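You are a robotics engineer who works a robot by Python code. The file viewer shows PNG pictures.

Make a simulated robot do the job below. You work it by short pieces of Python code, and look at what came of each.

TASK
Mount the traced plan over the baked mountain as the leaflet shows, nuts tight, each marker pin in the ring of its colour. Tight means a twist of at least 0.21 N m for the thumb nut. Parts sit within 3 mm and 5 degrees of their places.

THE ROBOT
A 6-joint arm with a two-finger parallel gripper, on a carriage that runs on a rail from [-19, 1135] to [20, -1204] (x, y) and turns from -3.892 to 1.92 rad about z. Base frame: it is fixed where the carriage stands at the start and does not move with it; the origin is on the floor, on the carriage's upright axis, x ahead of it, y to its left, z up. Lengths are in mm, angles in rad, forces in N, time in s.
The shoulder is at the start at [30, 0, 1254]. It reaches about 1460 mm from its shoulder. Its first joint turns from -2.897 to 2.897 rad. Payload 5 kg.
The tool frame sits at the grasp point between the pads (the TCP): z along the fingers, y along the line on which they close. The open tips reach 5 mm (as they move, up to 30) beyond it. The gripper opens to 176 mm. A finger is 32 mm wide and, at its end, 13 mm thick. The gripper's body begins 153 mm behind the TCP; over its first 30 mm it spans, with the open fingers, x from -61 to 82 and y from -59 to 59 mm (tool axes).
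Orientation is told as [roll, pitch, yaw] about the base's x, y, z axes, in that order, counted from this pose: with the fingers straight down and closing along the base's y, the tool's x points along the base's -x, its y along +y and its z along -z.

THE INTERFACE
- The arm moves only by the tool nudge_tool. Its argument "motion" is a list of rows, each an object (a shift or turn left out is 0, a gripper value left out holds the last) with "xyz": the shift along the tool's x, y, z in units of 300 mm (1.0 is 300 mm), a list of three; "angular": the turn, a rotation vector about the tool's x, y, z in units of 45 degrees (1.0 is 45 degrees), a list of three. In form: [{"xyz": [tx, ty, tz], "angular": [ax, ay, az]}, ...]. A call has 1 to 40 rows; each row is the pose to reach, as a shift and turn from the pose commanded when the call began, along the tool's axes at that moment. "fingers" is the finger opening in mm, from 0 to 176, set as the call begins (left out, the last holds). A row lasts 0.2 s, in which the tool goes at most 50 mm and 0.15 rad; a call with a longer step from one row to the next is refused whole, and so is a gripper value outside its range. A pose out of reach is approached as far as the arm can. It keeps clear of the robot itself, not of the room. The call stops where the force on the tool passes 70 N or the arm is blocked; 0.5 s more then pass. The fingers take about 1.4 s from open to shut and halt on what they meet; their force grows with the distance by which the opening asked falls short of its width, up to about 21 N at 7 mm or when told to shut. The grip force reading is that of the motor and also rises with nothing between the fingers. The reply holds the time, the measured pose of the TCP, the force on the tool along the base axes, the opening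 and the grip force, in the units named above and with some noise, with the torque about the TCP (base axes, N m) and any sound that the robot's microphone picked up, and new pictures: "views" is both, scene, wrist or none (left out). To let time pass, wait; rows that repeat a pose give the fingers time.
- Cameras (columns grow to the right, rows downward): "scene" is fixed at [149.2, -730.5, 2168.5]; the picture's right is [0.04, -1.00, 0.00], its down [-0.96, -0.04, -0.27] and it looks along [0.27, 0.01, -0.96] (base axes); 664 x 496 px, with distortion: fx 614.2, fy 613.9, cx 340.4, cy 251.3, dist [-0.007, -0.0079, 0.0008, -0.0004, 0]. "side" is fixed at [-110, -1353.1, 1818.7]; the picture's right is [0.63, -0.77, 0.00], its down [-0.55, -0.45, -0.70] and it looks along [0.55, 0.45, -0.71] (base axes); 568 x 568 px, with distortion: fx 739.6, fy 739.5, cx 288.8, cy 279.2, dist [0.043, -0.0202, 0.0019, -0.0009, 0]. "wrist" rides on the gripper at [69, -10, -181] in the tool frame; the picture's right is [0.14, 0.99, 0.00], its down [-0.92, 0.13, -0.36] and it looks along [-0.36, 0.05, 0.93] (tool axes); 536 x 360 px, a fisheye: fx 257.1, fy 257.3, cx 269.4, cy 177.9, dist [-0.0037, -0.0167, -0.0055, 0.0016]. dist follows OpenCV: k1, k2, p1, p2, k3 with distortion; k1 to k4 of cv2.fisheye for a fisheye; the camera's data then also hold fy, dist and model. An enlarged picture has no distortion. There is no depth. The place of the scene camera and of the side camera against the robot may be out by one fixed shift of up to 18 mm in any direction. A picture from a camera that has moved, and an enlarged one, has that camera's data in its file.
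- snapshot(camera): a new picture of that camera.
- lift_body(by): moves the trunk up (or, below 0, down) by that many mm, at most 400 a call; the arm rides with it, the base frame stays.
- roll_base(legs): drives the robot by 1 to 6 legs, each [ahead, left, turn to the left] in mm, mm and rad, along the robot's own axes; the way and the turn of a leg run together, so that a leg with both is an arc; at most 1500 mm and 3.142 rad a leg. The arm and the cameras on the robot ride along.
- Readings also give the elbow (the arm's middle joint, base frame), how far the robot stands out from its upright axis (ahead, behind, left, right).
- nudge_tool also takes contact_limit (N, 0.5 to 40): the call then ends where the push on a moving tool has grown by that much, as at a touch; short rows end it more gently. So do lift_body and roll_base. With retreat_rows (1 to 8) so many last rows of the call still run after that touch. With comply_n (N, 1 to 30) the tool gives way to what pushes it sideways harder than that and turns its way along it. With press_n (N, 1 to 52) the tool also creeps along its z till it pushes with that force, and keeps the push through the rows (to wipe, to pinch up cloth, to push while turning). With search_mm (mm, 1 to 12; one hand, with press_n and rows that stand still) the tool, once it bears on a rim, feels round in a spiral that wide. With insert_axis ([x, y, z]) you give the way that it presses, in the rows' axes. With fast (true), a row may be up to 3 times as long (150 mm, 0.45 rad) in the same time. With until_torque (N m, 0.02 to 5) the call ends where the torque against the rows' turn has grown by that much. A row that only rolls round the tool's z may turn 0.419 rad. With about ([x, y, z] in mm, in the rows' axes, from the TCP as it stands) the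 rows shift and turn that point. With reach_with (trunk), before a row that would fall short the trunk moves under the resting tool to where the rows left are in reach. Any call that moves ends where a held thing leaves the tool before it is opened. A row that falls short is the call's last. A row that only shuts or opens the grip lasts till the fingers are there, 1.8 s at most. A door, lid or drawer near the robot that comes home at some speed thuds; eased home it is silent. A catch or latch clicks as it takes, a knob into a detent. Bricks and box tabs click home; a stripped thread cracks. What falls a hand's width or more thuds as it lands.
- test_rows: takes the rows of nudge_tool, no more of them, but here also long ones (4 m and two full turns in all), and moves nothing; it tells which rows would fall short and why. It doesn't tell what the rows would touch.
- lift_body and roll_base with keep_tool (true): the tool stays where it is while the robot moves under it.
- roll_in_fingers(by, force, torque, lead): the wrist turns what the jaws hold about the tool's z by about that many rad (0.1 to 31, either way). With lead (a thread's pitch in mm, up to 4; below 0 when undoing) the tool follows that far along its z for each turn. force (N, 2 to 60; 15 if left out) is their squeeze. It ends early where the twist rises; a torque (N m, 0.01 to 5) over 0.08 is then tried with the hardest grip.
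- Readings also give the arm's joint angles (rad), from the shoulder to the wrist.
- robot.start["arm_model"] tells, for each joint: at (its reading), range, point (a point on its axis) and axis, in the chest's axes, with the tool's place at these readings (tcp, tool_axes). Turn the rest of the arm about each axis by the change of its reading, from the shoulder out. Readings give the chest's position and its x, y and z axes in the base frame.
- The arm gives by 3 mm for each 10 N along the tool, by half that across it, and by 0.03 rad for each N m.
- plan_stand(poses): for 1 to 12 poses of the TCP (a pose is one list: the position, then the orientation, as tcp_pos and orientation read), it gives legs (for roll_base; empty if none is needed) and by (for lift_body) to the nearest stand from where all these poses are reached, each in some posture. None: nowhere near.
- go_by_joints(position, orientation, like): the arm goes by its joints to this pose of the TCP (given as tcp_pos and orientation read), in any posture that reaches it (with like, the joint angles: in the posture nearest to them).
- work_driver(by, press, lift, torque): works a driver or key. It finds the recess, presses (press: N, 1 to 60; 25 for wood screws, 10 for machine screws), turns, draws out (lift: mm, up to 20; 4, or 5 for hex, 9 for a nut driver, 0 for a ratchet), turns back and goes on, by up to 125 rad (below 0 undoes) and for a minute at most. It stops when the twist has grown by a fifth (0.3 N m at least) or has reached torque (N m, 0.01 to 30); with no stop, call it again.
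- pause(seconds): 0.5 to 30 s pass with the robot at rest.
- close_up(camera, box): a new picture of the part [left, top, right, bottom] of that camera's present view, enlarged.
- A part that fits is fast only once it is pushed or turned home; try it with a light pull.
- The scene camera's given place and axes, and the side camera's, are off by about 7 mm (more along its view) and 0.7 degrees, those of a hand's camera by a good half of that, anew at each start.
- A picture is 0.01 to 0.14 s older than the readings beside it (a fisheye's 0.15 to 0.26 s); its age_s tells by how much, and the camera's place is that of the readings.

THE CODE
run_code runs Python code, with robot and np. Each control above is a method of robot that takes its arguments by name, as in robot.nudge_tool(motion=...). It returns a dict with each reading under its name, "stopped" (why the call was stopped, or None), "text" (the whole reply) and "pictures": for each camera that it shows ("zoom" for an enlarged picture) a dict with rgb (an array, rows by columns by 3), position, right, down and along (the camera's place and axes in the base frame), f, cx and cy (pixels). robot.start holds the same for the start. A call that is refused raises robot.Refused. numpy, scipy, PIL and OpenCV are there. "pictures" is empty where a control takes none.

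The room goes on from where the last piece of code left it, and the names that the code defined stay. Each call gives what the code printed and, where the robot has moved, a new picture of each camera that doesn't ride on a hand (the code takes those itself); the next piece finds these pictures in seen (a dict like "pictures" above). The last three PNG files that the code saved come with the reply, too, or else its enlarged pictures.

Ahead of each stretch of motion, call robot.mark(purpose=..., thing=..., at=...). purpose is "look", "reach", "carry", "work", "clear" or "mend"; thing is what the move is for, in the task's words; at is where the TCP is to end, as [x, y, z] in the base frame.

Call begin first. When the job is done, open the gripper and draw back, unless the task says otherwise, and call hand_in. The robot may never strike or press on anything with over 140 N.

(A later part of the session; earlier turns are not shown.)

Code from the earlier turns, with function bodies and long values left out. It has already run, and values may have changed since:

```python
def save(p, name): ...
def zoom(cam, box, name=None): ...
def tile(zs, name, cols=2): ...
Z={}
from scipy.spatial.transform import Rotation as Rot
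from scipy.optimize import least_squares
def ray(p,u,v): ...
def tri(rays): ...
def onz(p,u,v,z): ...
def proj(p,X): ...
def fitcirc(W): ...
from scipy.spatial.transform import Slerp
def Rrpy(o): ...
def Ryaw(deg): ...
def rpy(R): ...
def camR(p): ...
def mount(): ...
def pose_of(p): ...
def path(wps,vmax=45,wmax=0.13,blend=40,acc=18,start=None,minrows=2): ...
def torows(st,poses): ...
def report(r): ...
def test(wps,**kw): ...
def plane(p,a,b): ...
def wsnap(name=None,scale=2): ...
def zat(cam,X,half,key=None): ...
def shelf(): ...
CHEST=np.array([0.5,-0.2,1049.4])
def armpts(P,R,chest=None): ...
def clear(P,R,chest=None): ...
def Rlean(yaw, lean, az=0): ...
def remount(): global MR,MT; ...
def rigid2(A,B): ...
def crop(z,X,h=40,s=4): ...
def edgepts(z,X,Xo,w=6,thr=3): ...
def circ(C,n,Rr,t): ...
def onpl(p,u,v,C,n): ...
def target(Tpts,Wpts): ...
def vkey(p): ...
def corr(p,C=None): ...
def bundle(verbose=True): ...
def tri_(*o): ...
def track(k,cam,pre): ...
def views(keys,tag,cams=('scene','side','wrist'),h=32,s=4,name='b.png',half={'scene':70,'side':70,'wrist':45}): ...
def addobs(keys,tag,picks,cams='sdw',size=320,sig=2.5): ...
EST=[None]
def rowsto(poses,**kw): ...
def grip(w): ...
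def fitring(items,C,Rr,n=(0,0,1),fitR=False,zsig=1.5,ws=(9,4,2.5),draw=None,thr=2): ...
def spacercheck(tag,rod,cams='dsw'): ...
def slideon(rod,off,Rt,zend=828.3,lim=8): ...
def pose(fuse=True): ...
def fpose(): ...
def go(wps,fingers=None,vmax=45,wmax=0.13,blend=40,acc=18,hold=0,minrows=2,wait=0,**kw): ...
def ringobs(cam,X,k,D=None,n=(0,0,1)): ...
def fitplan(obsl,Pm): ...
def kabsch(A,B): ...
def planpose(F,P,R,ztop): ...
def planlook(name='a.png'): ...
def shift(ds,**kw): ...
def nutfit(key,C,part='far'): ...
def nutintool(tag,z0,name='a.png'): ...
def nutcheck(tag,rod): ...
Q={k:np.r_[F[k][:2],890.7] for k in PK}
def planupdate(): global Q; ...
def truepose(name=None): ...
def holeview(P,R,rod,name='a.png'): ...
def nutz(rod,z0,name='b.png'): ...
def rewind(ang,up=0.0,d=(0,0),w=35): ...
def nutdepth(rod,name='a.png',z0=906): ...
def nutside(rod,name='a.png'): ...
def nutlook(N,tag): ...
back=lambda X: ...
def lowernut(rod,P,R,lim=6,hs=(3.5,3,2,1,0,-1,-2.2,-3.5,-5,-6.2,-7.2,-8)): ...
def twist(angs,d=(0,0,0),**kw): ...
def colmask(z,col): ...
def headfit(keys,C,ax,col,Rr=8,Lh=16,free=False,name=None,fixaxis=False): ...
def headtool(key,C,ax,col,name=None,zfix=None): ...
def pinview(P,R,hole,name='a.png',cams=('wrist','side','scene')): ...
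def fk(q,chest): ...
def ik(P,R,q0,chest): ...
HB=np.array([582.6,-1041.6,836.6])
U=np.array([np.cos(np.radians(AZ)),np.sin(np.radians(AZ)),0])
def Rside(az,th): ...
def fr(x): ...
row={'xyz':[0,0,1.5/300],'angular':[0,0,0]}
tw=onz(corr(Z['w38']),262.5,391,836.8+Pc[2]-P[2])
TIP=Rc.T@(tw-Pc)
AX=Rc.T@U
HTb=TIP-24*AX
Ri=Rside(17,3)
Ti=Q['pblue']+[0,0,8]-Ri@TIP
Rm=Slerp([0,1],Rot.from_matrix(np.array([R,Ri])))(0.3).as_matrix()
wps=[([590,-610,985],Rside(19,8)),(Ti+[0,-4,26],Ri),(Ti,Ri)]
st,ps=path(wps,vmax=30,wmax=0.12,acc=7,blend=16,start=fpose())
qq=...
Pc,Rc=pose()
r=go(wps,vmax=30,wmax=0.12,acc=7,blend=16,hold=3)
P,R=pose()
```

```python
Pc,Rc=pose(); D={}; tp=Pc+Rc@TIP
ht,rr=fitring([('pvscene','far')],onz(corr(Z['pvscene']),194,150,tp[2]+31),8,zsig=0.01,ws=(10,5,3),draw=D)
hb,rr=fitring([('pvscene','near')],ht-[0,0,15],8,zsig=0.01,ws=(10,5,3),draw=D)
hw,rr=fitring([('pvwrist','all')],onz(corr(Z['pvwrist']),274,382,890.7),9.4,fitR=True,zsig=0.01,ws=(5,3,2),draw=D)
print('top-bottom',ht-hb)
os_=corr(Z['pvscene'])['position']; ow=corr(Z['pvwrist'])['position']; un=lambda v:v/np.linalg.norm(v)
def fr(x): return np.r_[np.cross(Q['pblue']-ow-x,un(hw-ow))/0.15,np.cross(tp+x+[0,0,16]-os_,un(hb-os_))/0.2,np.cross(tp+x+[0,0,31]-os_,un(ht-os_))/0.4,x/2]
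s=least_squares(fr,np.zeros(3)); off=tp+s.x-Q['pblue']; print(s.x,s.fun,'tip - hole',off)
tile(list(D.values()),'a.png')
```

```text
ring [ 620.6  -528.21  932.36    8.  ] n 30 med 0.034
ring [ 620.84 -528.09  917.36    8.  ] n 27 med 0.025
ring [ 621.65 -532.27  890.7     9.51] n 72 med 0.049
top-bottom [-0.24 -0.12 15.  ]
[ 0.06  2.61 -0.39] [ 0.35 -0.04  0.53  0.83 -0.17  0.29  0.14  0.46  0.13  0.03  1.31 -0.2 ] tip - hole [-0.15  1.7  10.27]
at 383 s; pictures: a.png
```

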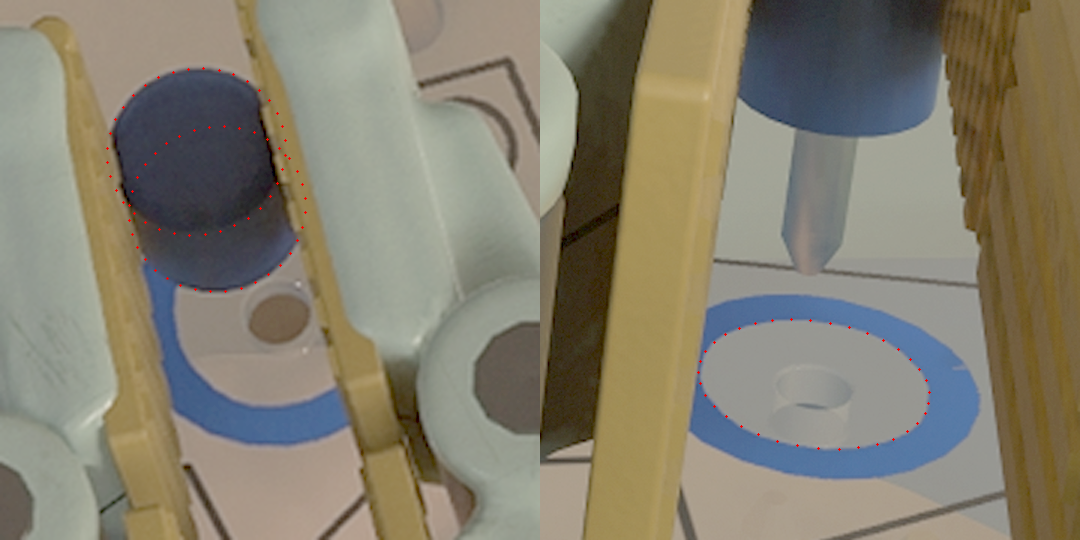

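```python
r=shift([[0.15,-1.5,-q] for q in (2.5,5,7.5,9.5,11.5,13.5,16,18.5,21,23,24.5,25.8,26.8)],contact_limit=4)
P,R=pose(); print('tip - hole',P+R@TIP-Q['pblue']); pinview(P,R,'pblue'); save(zat('wrist',P+R@HTb,30,'w40'),'b.png')
```

```text
t 386.3 stop stopped in row 12: the force on the tool changed by as much as was asked; the commanded pose now lies on the row's line, as far along as the tool got P [ 600.69 -537.84  917.95] rpy [  -6.17   87.02 -169.24] read [599.9, -536.8, 917.5] F [-0.8, -0.3, 0.4] M [-0.03, -0.03, 0.0] grip 15.7 21.0
   > joints allow a turn about the tool's z of: [2.967, -2.793]
   > stopped in row 12: the force on the tool changed by as much as was asked; the commanded pose now lies on the row's line, as far along as the tool got
tip - hole [  1.31  -1.91 -12.47]
at 386 s; pictures: scene, side, a.png, b.png
```

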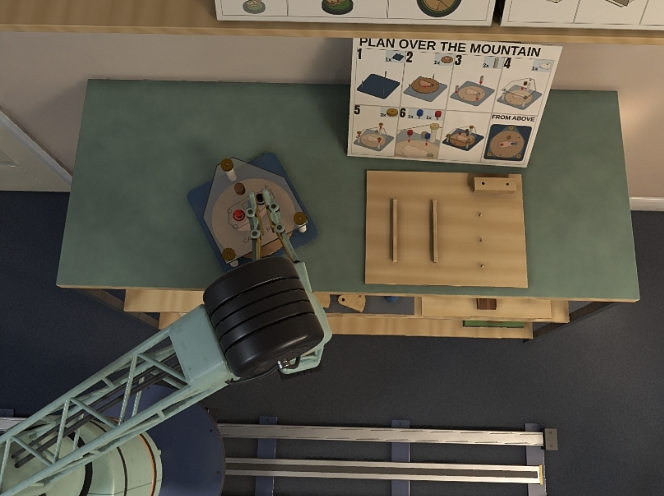

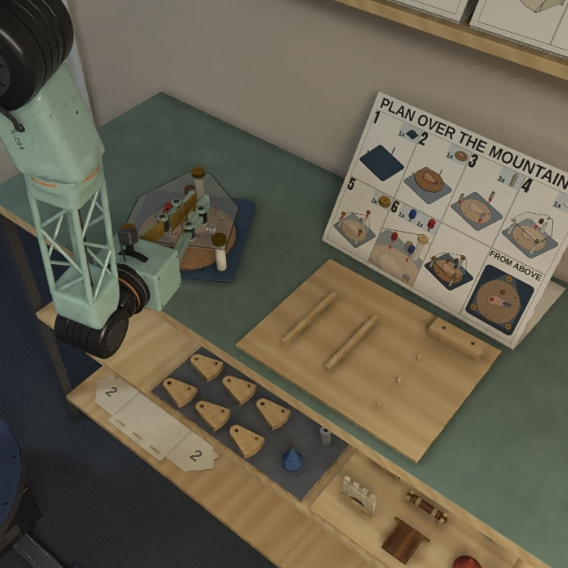

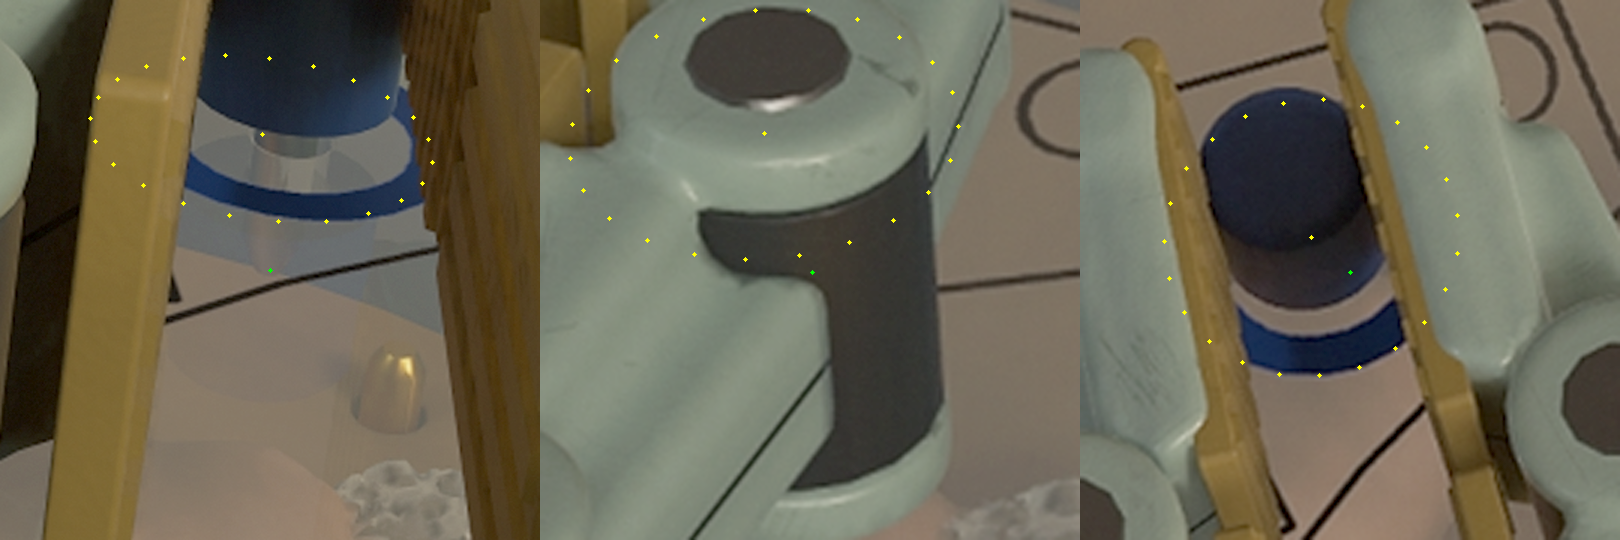

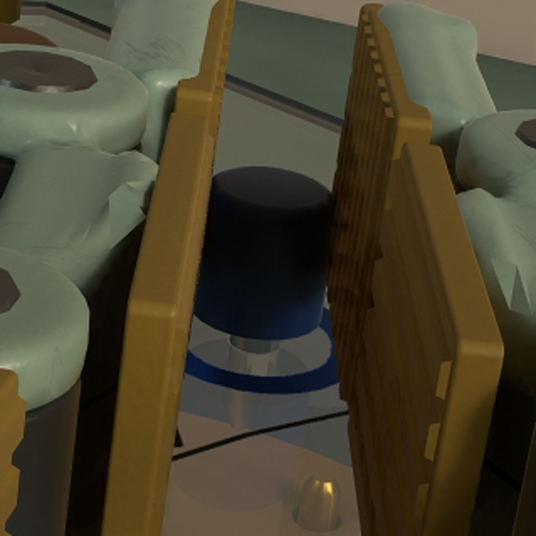

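```python
robot.mark(purpose='work',thing='blue marker pin',at=(P-[0,0,4]).tolist())
r=shift([[-0.2,-0.1,-q] for q in (0.7,1.4,2.1,2.8,3.5,4.2,4.8,4.8)],contact_limit=9)
P,R=pose(); print('tip - hole',P+R@TIP-Q['pblue']); pinview(P,R,'pblue'); save(zat('wrist',P+R@HTb,30,'w40'),'b.png')
```

```text
t 388.3 stop None P [ 599.5  -538.33  913.01] rpy [   1.24   87.61 -161.84] read [598.9, -536.7, 914.1] F [-0.6, 0.2, 8.6] M [0.06, -0.23, -0.03] grip 15.7 20.7
   > joints allow a turn about the tool's z of: [2.967, -2.793]
tip - hole [  0.58  -2.54 -17.17]
at 388 s; pictures: scene, side, a.png, b.png
```

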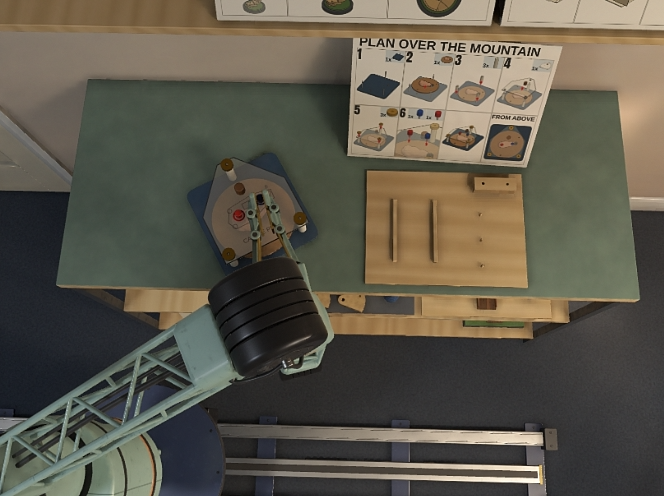

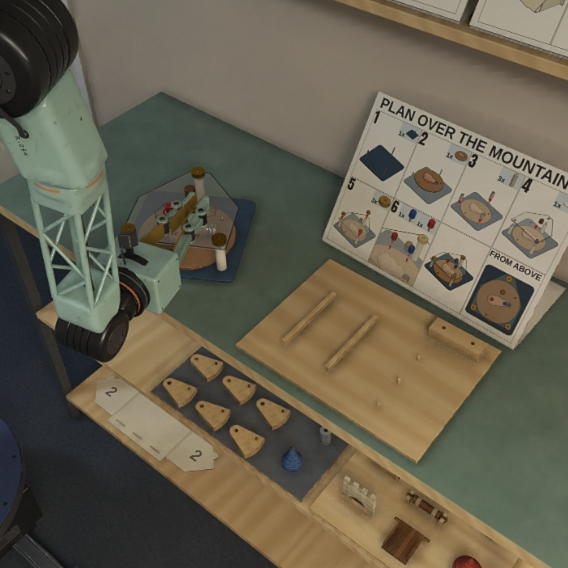

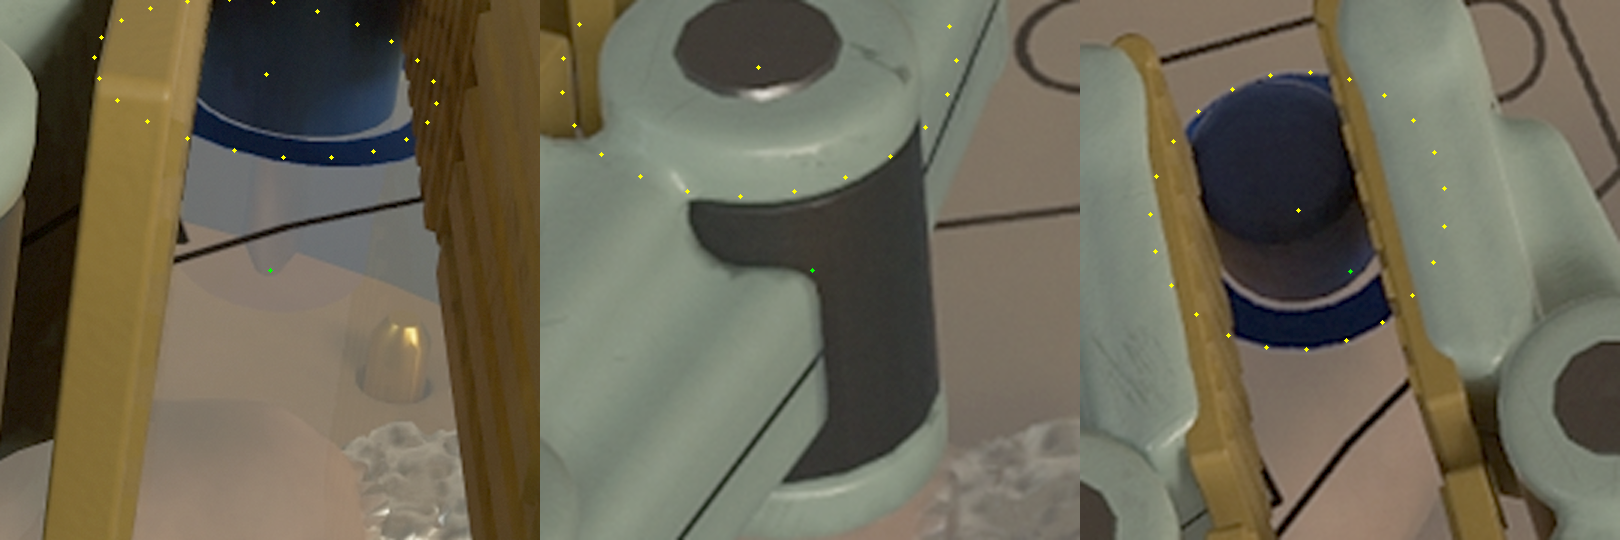

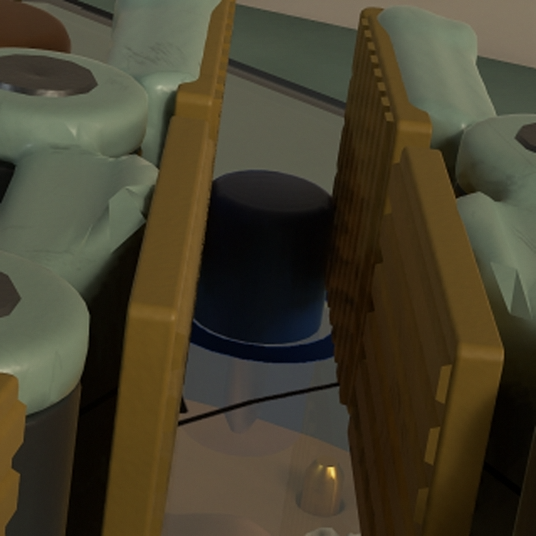

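```python
r=shift([[0,0,q] for q in (1.2,2.4,3.2,3.2,3.2,3.2)])
P,R=pose(); print('tip - hole',P+R@TIP-Q['pblue']); pinview(P,R,'pblue')
```

```text
t 389.6 stop None P [ 600.47 -537.59  915.93] rpy [   3.18   87.13 -159.85] read [599.2, -535.8, 916.3] F [3.0, 0.0, -1.2] M [-0.07, -0.05, 0.01] grip 15.7 20.4
   > mean force: [2.76, 0.04, -1.23]
   > joints allow a turn about the tool's z of: [2.967, -2.793]
tip - hole [  1.25  -1.94 -14.44]
at 390 s; pictures: scene, side, a.png
```

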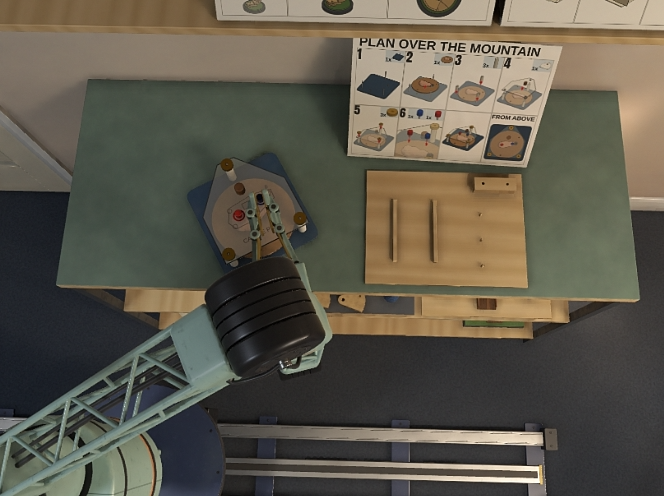

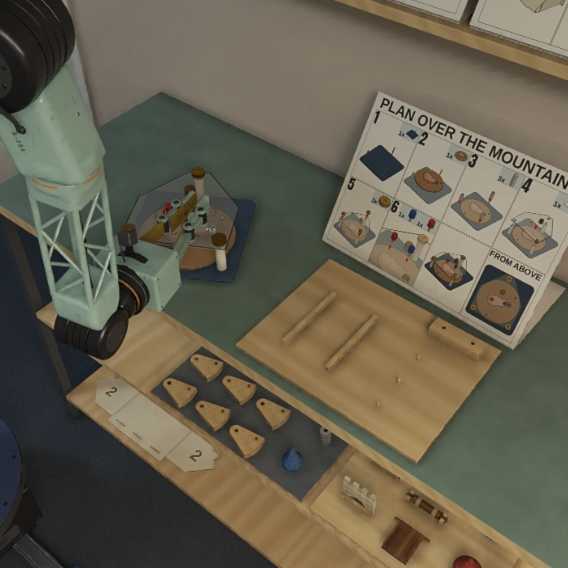

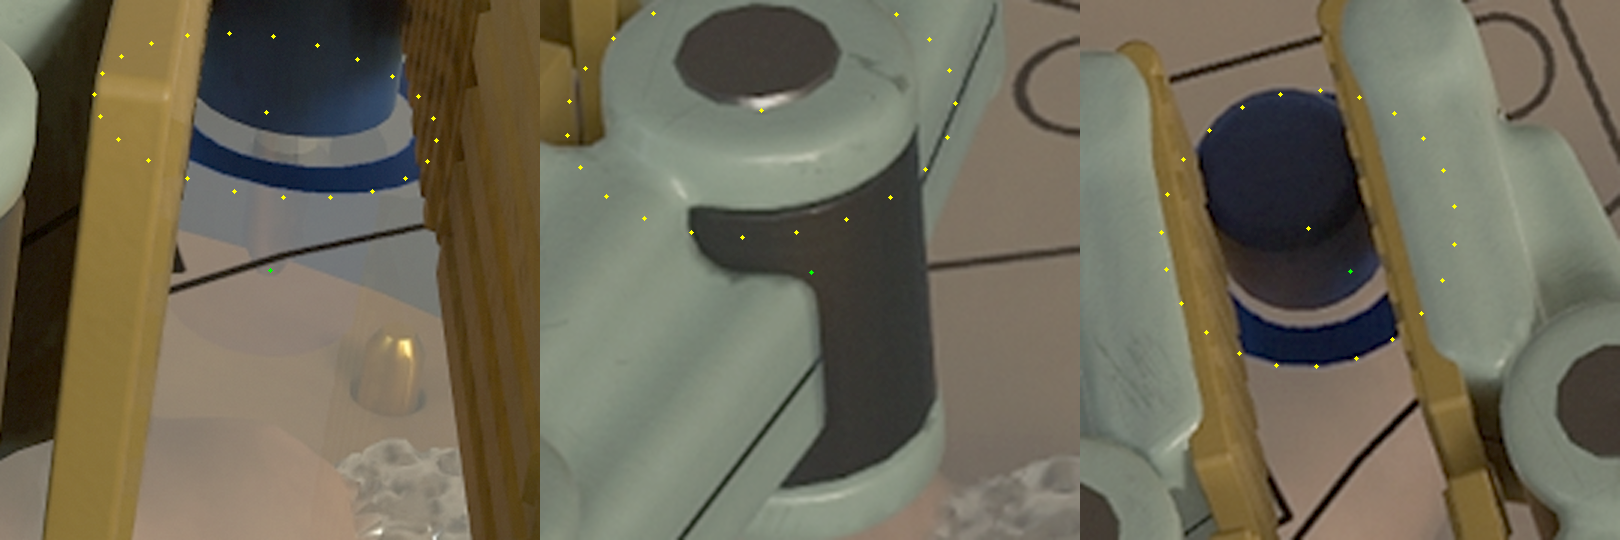

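```python
r=shift([[0.7,0.1,-q] for q in (1,2,3,3.8,4.4,4.4)])
P,R=pose(); print('tip - hole',P+R@TIP-Q['pblue']); pinview(P,R,'pblue')
P,R=fpose()
wps=[(P+[0,0,45],R),(P+[-70,-10,130],Rside(17,20))]
st,ps=path(wps,vmax=28,wmax=0.12,acc=8,blend=18,start=(P,R)); print(robot.test_rows(motion=torows(st,ps))['text'])
```

```text
t 390.9 stop None P [ 600.29 -537.46  914.79] rpy [   3.32   87.5  -159.75] read [599.4, -536.3, 912.5] F [-0.1, -0.6, 7.6] M [0.06, -0.17, -0.03] grip 15.7 21.2
   > joints allow a turn about the tool's z of: [2.967, -2.793]
tip - hole [  1.31  -1.74 -15.43]
every row is in reach
at 391 s; pictures: scene, side, a.png
```

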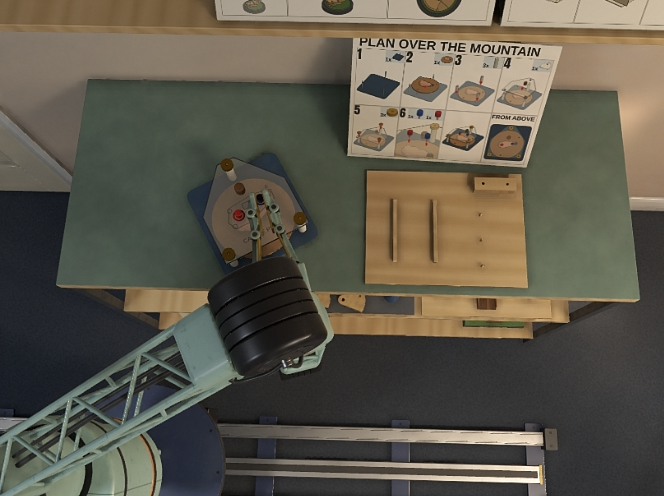

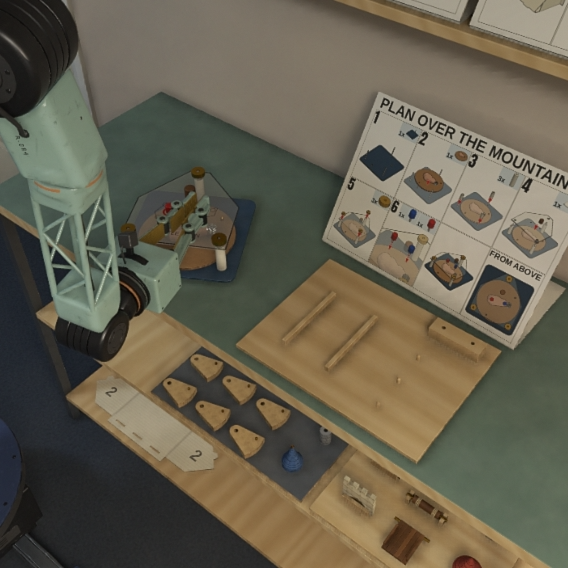

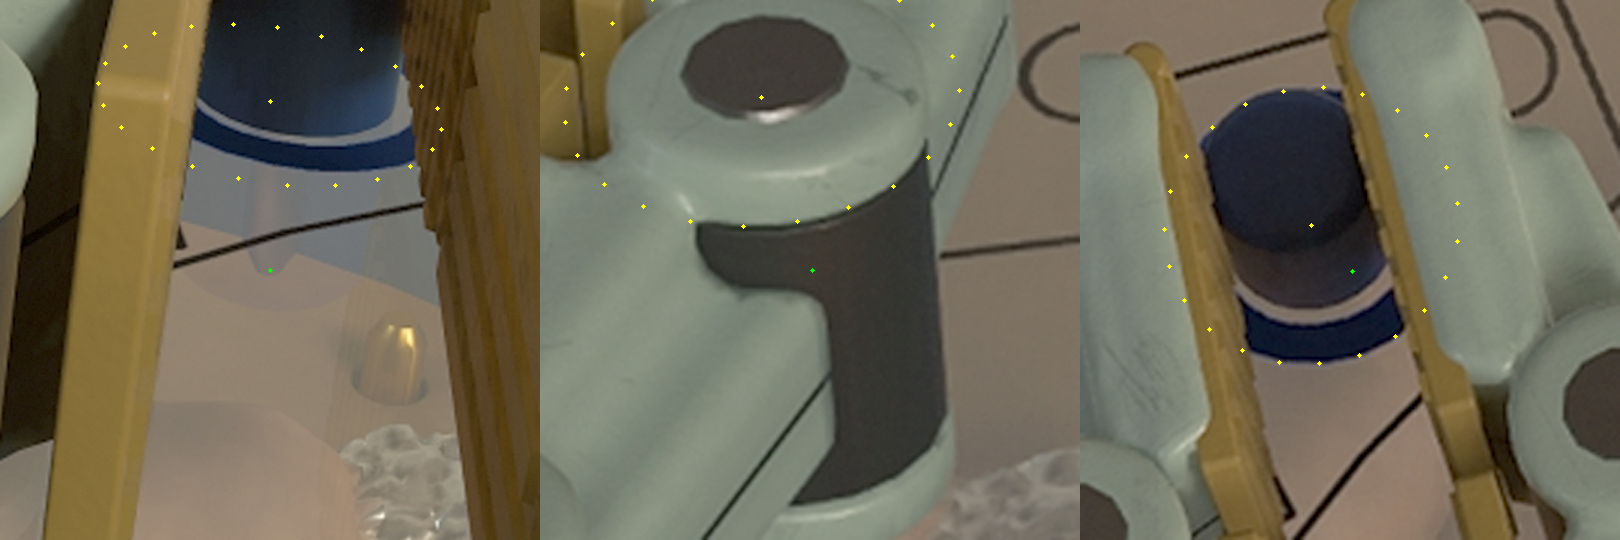

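```python
robot.mark(purpose='clear',thing='blue marker pin',at=[520,-430,1060])
r=go([(P+[0,0,45],R)],fingers=26,vmax=20,acc=9,wait=2)
wps=[([520,-430,1060],Rside(5,55))]
st,ps=path(wps,vmax=35,wmax=0.13,acc=12,start=EST[0]); tx=robot.test_rows(motion=torows(st,ps))['text']; print(tx)
if 'every row' in tx: r=go(wps,fingers=70,vmax=35,wmax=0.13,acc=12)
c=np.array([595,-512,870]); tile([zat('scene',c,150),zat('side',c,150)],'a.png')
zat('scene',(Q['pred']+Q['pblue'])/2,70,'s41'); zat('side',(Q['pred']+Q['pblue'])/2,60,'d41'); tile([Z['s41'],Z['d41']],'b.png')
for col,k in (('red','pred'),('blue','pblue')):
    h,a=headfit(['s41','d41'],Q[k]+[0,0,8],[0,0,-1],col,Rr=7.9,fixaxis=True) if False else (None,None)
    t_,_=fitring([('s41','far'),('d41','far')],Q[k]+[0,0,15.3],7.7,zsig=3,ws=(4,3,2)); b_,_=fitring([('s41','near'),('d41','near')],Q[k],8,zsig=3,ws=(2,1.5)); print(col,'top',t_-Q[k],'bottom',b_-Q[k])
for k in ('rA','rB','rC'): nutz(k,903.6,'c.png')
tile([zat('side',[597,-507,835],110),zoom('side',[450,240,545,335])],'c.png')
```

```text
rows 5 min shelf clearance 394.1
t 393.5 stop None P [ 599.49 -537.32  957.28] rpy [  -0.12   86.9  -163.13] read [600.3, -537.1, 956.6] F [-0.3, 0.1, 0.4] M [0.0, 0.05, -0.01] grip 26.2 0.1
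   > joints allow a turn about the tool's z of: [2.967, -2.967]
every row is in reach
rows 10 min shelf clearance 340.0
t 396.0 stop None P [ 520.97 -431.67 1055.14] rpy [   0.06   34.39 -174.85] read [521.8, -431.8, 1056.1] F [0.2, -0.3, 1.0] M [0.02, -0.05, 0.06] grip 70.3 0.0
   > joints allow a turn about the tool's z of: [1.745, -4.189]
ring [ 582.42 -486.08  906.56    7.7 ] n 48 med 0.094
ring [ 582.82 -485.97  890.63    8.  ] n 70 med 0.038
red top [ 0.25 -0.48 15.86] bottom [ 0.65 -0.38 -0.07]
ring [ 620.94 -529.54  905.5     7.7 ] n 63 med 0.085
ring [ 620.92 -529.64  890.57    8.  ] n 70 med 0.011
blue top [-0.16  0.37 14.8 ] bottom [-0.18  0.26 -0.13]
side nut top z 903.59 lateral 0.16 r 3.32
scene nut top z 902.99 lateral 0.22 r 1.99
side nut top z 903.63 lateral 0.06 r 3.15
scene nut top z 902.08 lateral 0.16 r 2.0
side nut top z 903.07 lateral 0.37 r 2.51
scene nut top z 903.9 lateral 0.08 r 2.01
at 396 s; pictures: scene, side, a.png, b.png, c.png
```

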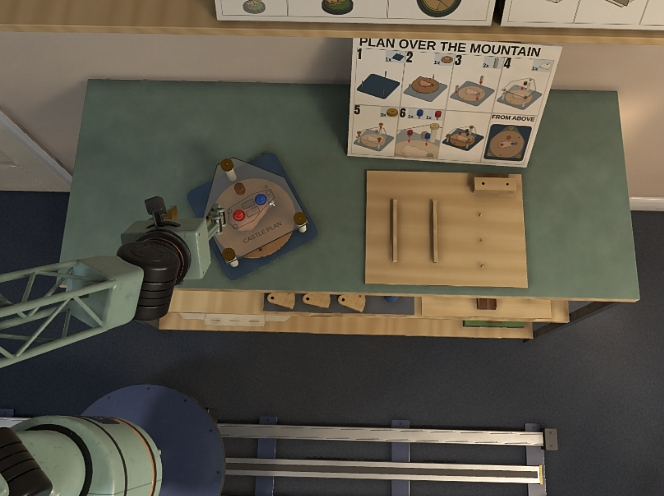

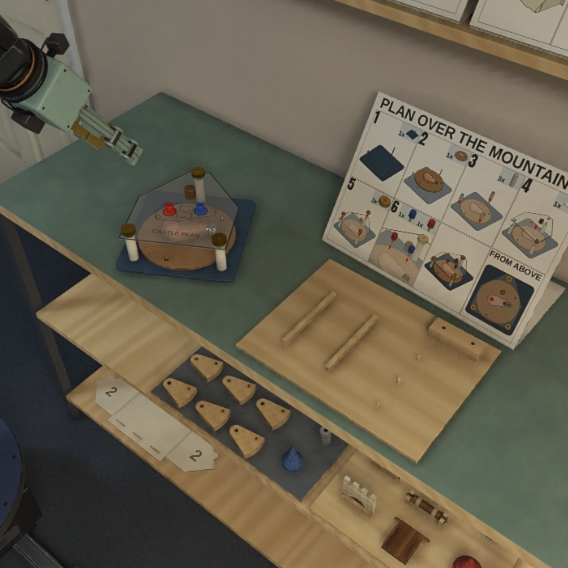

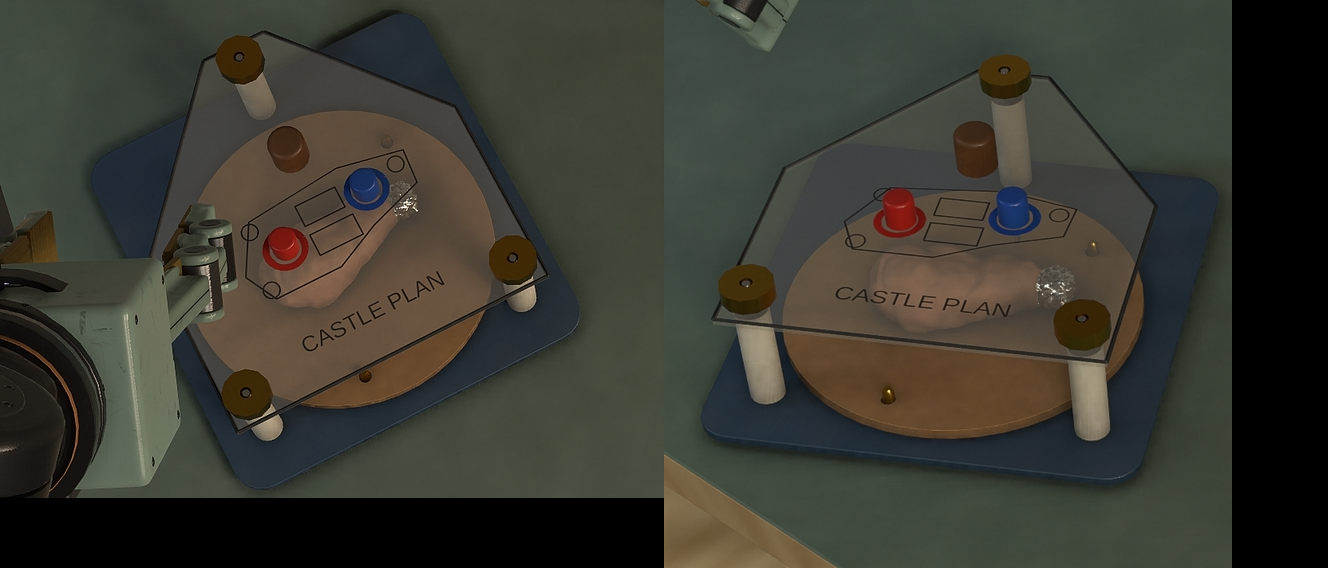

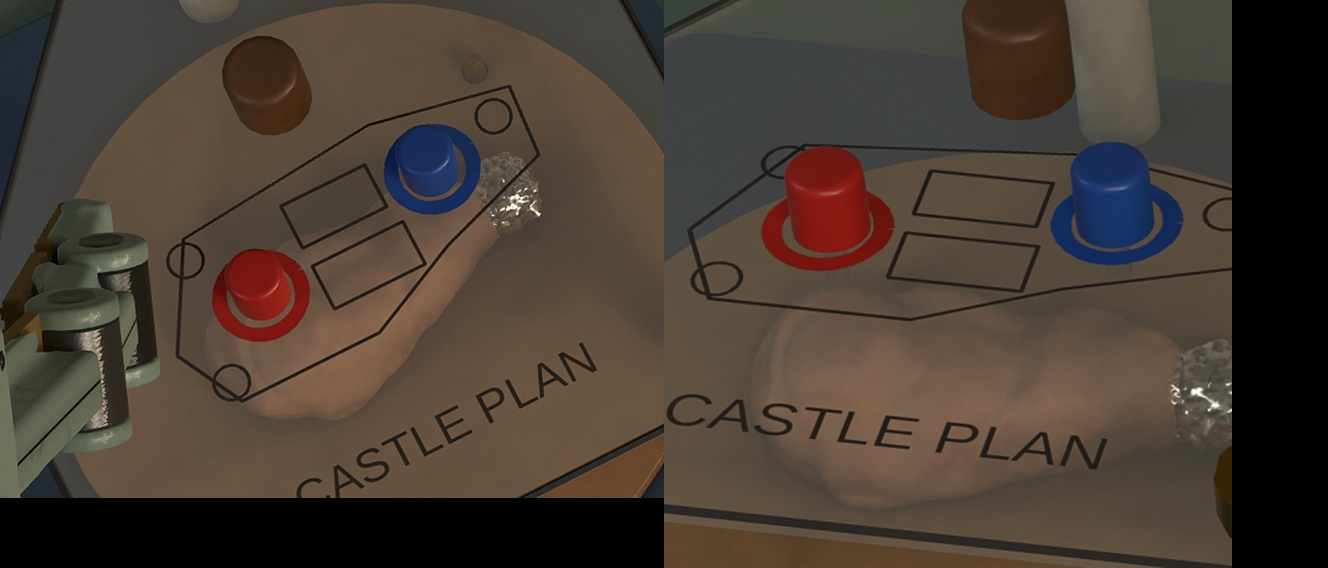

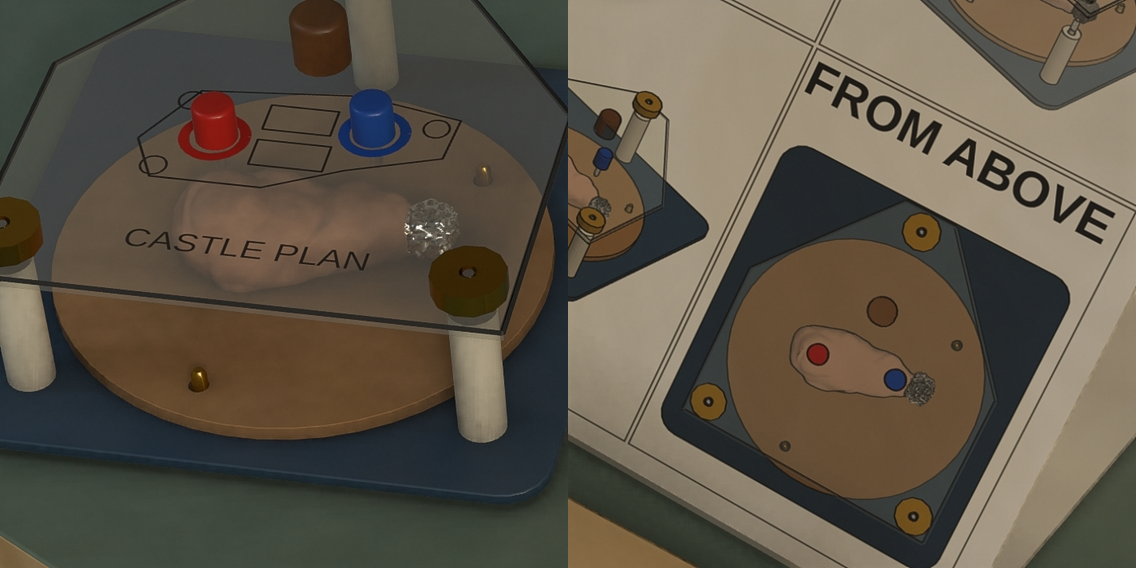

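Request:
hand_in()

```text
Handed in.
```

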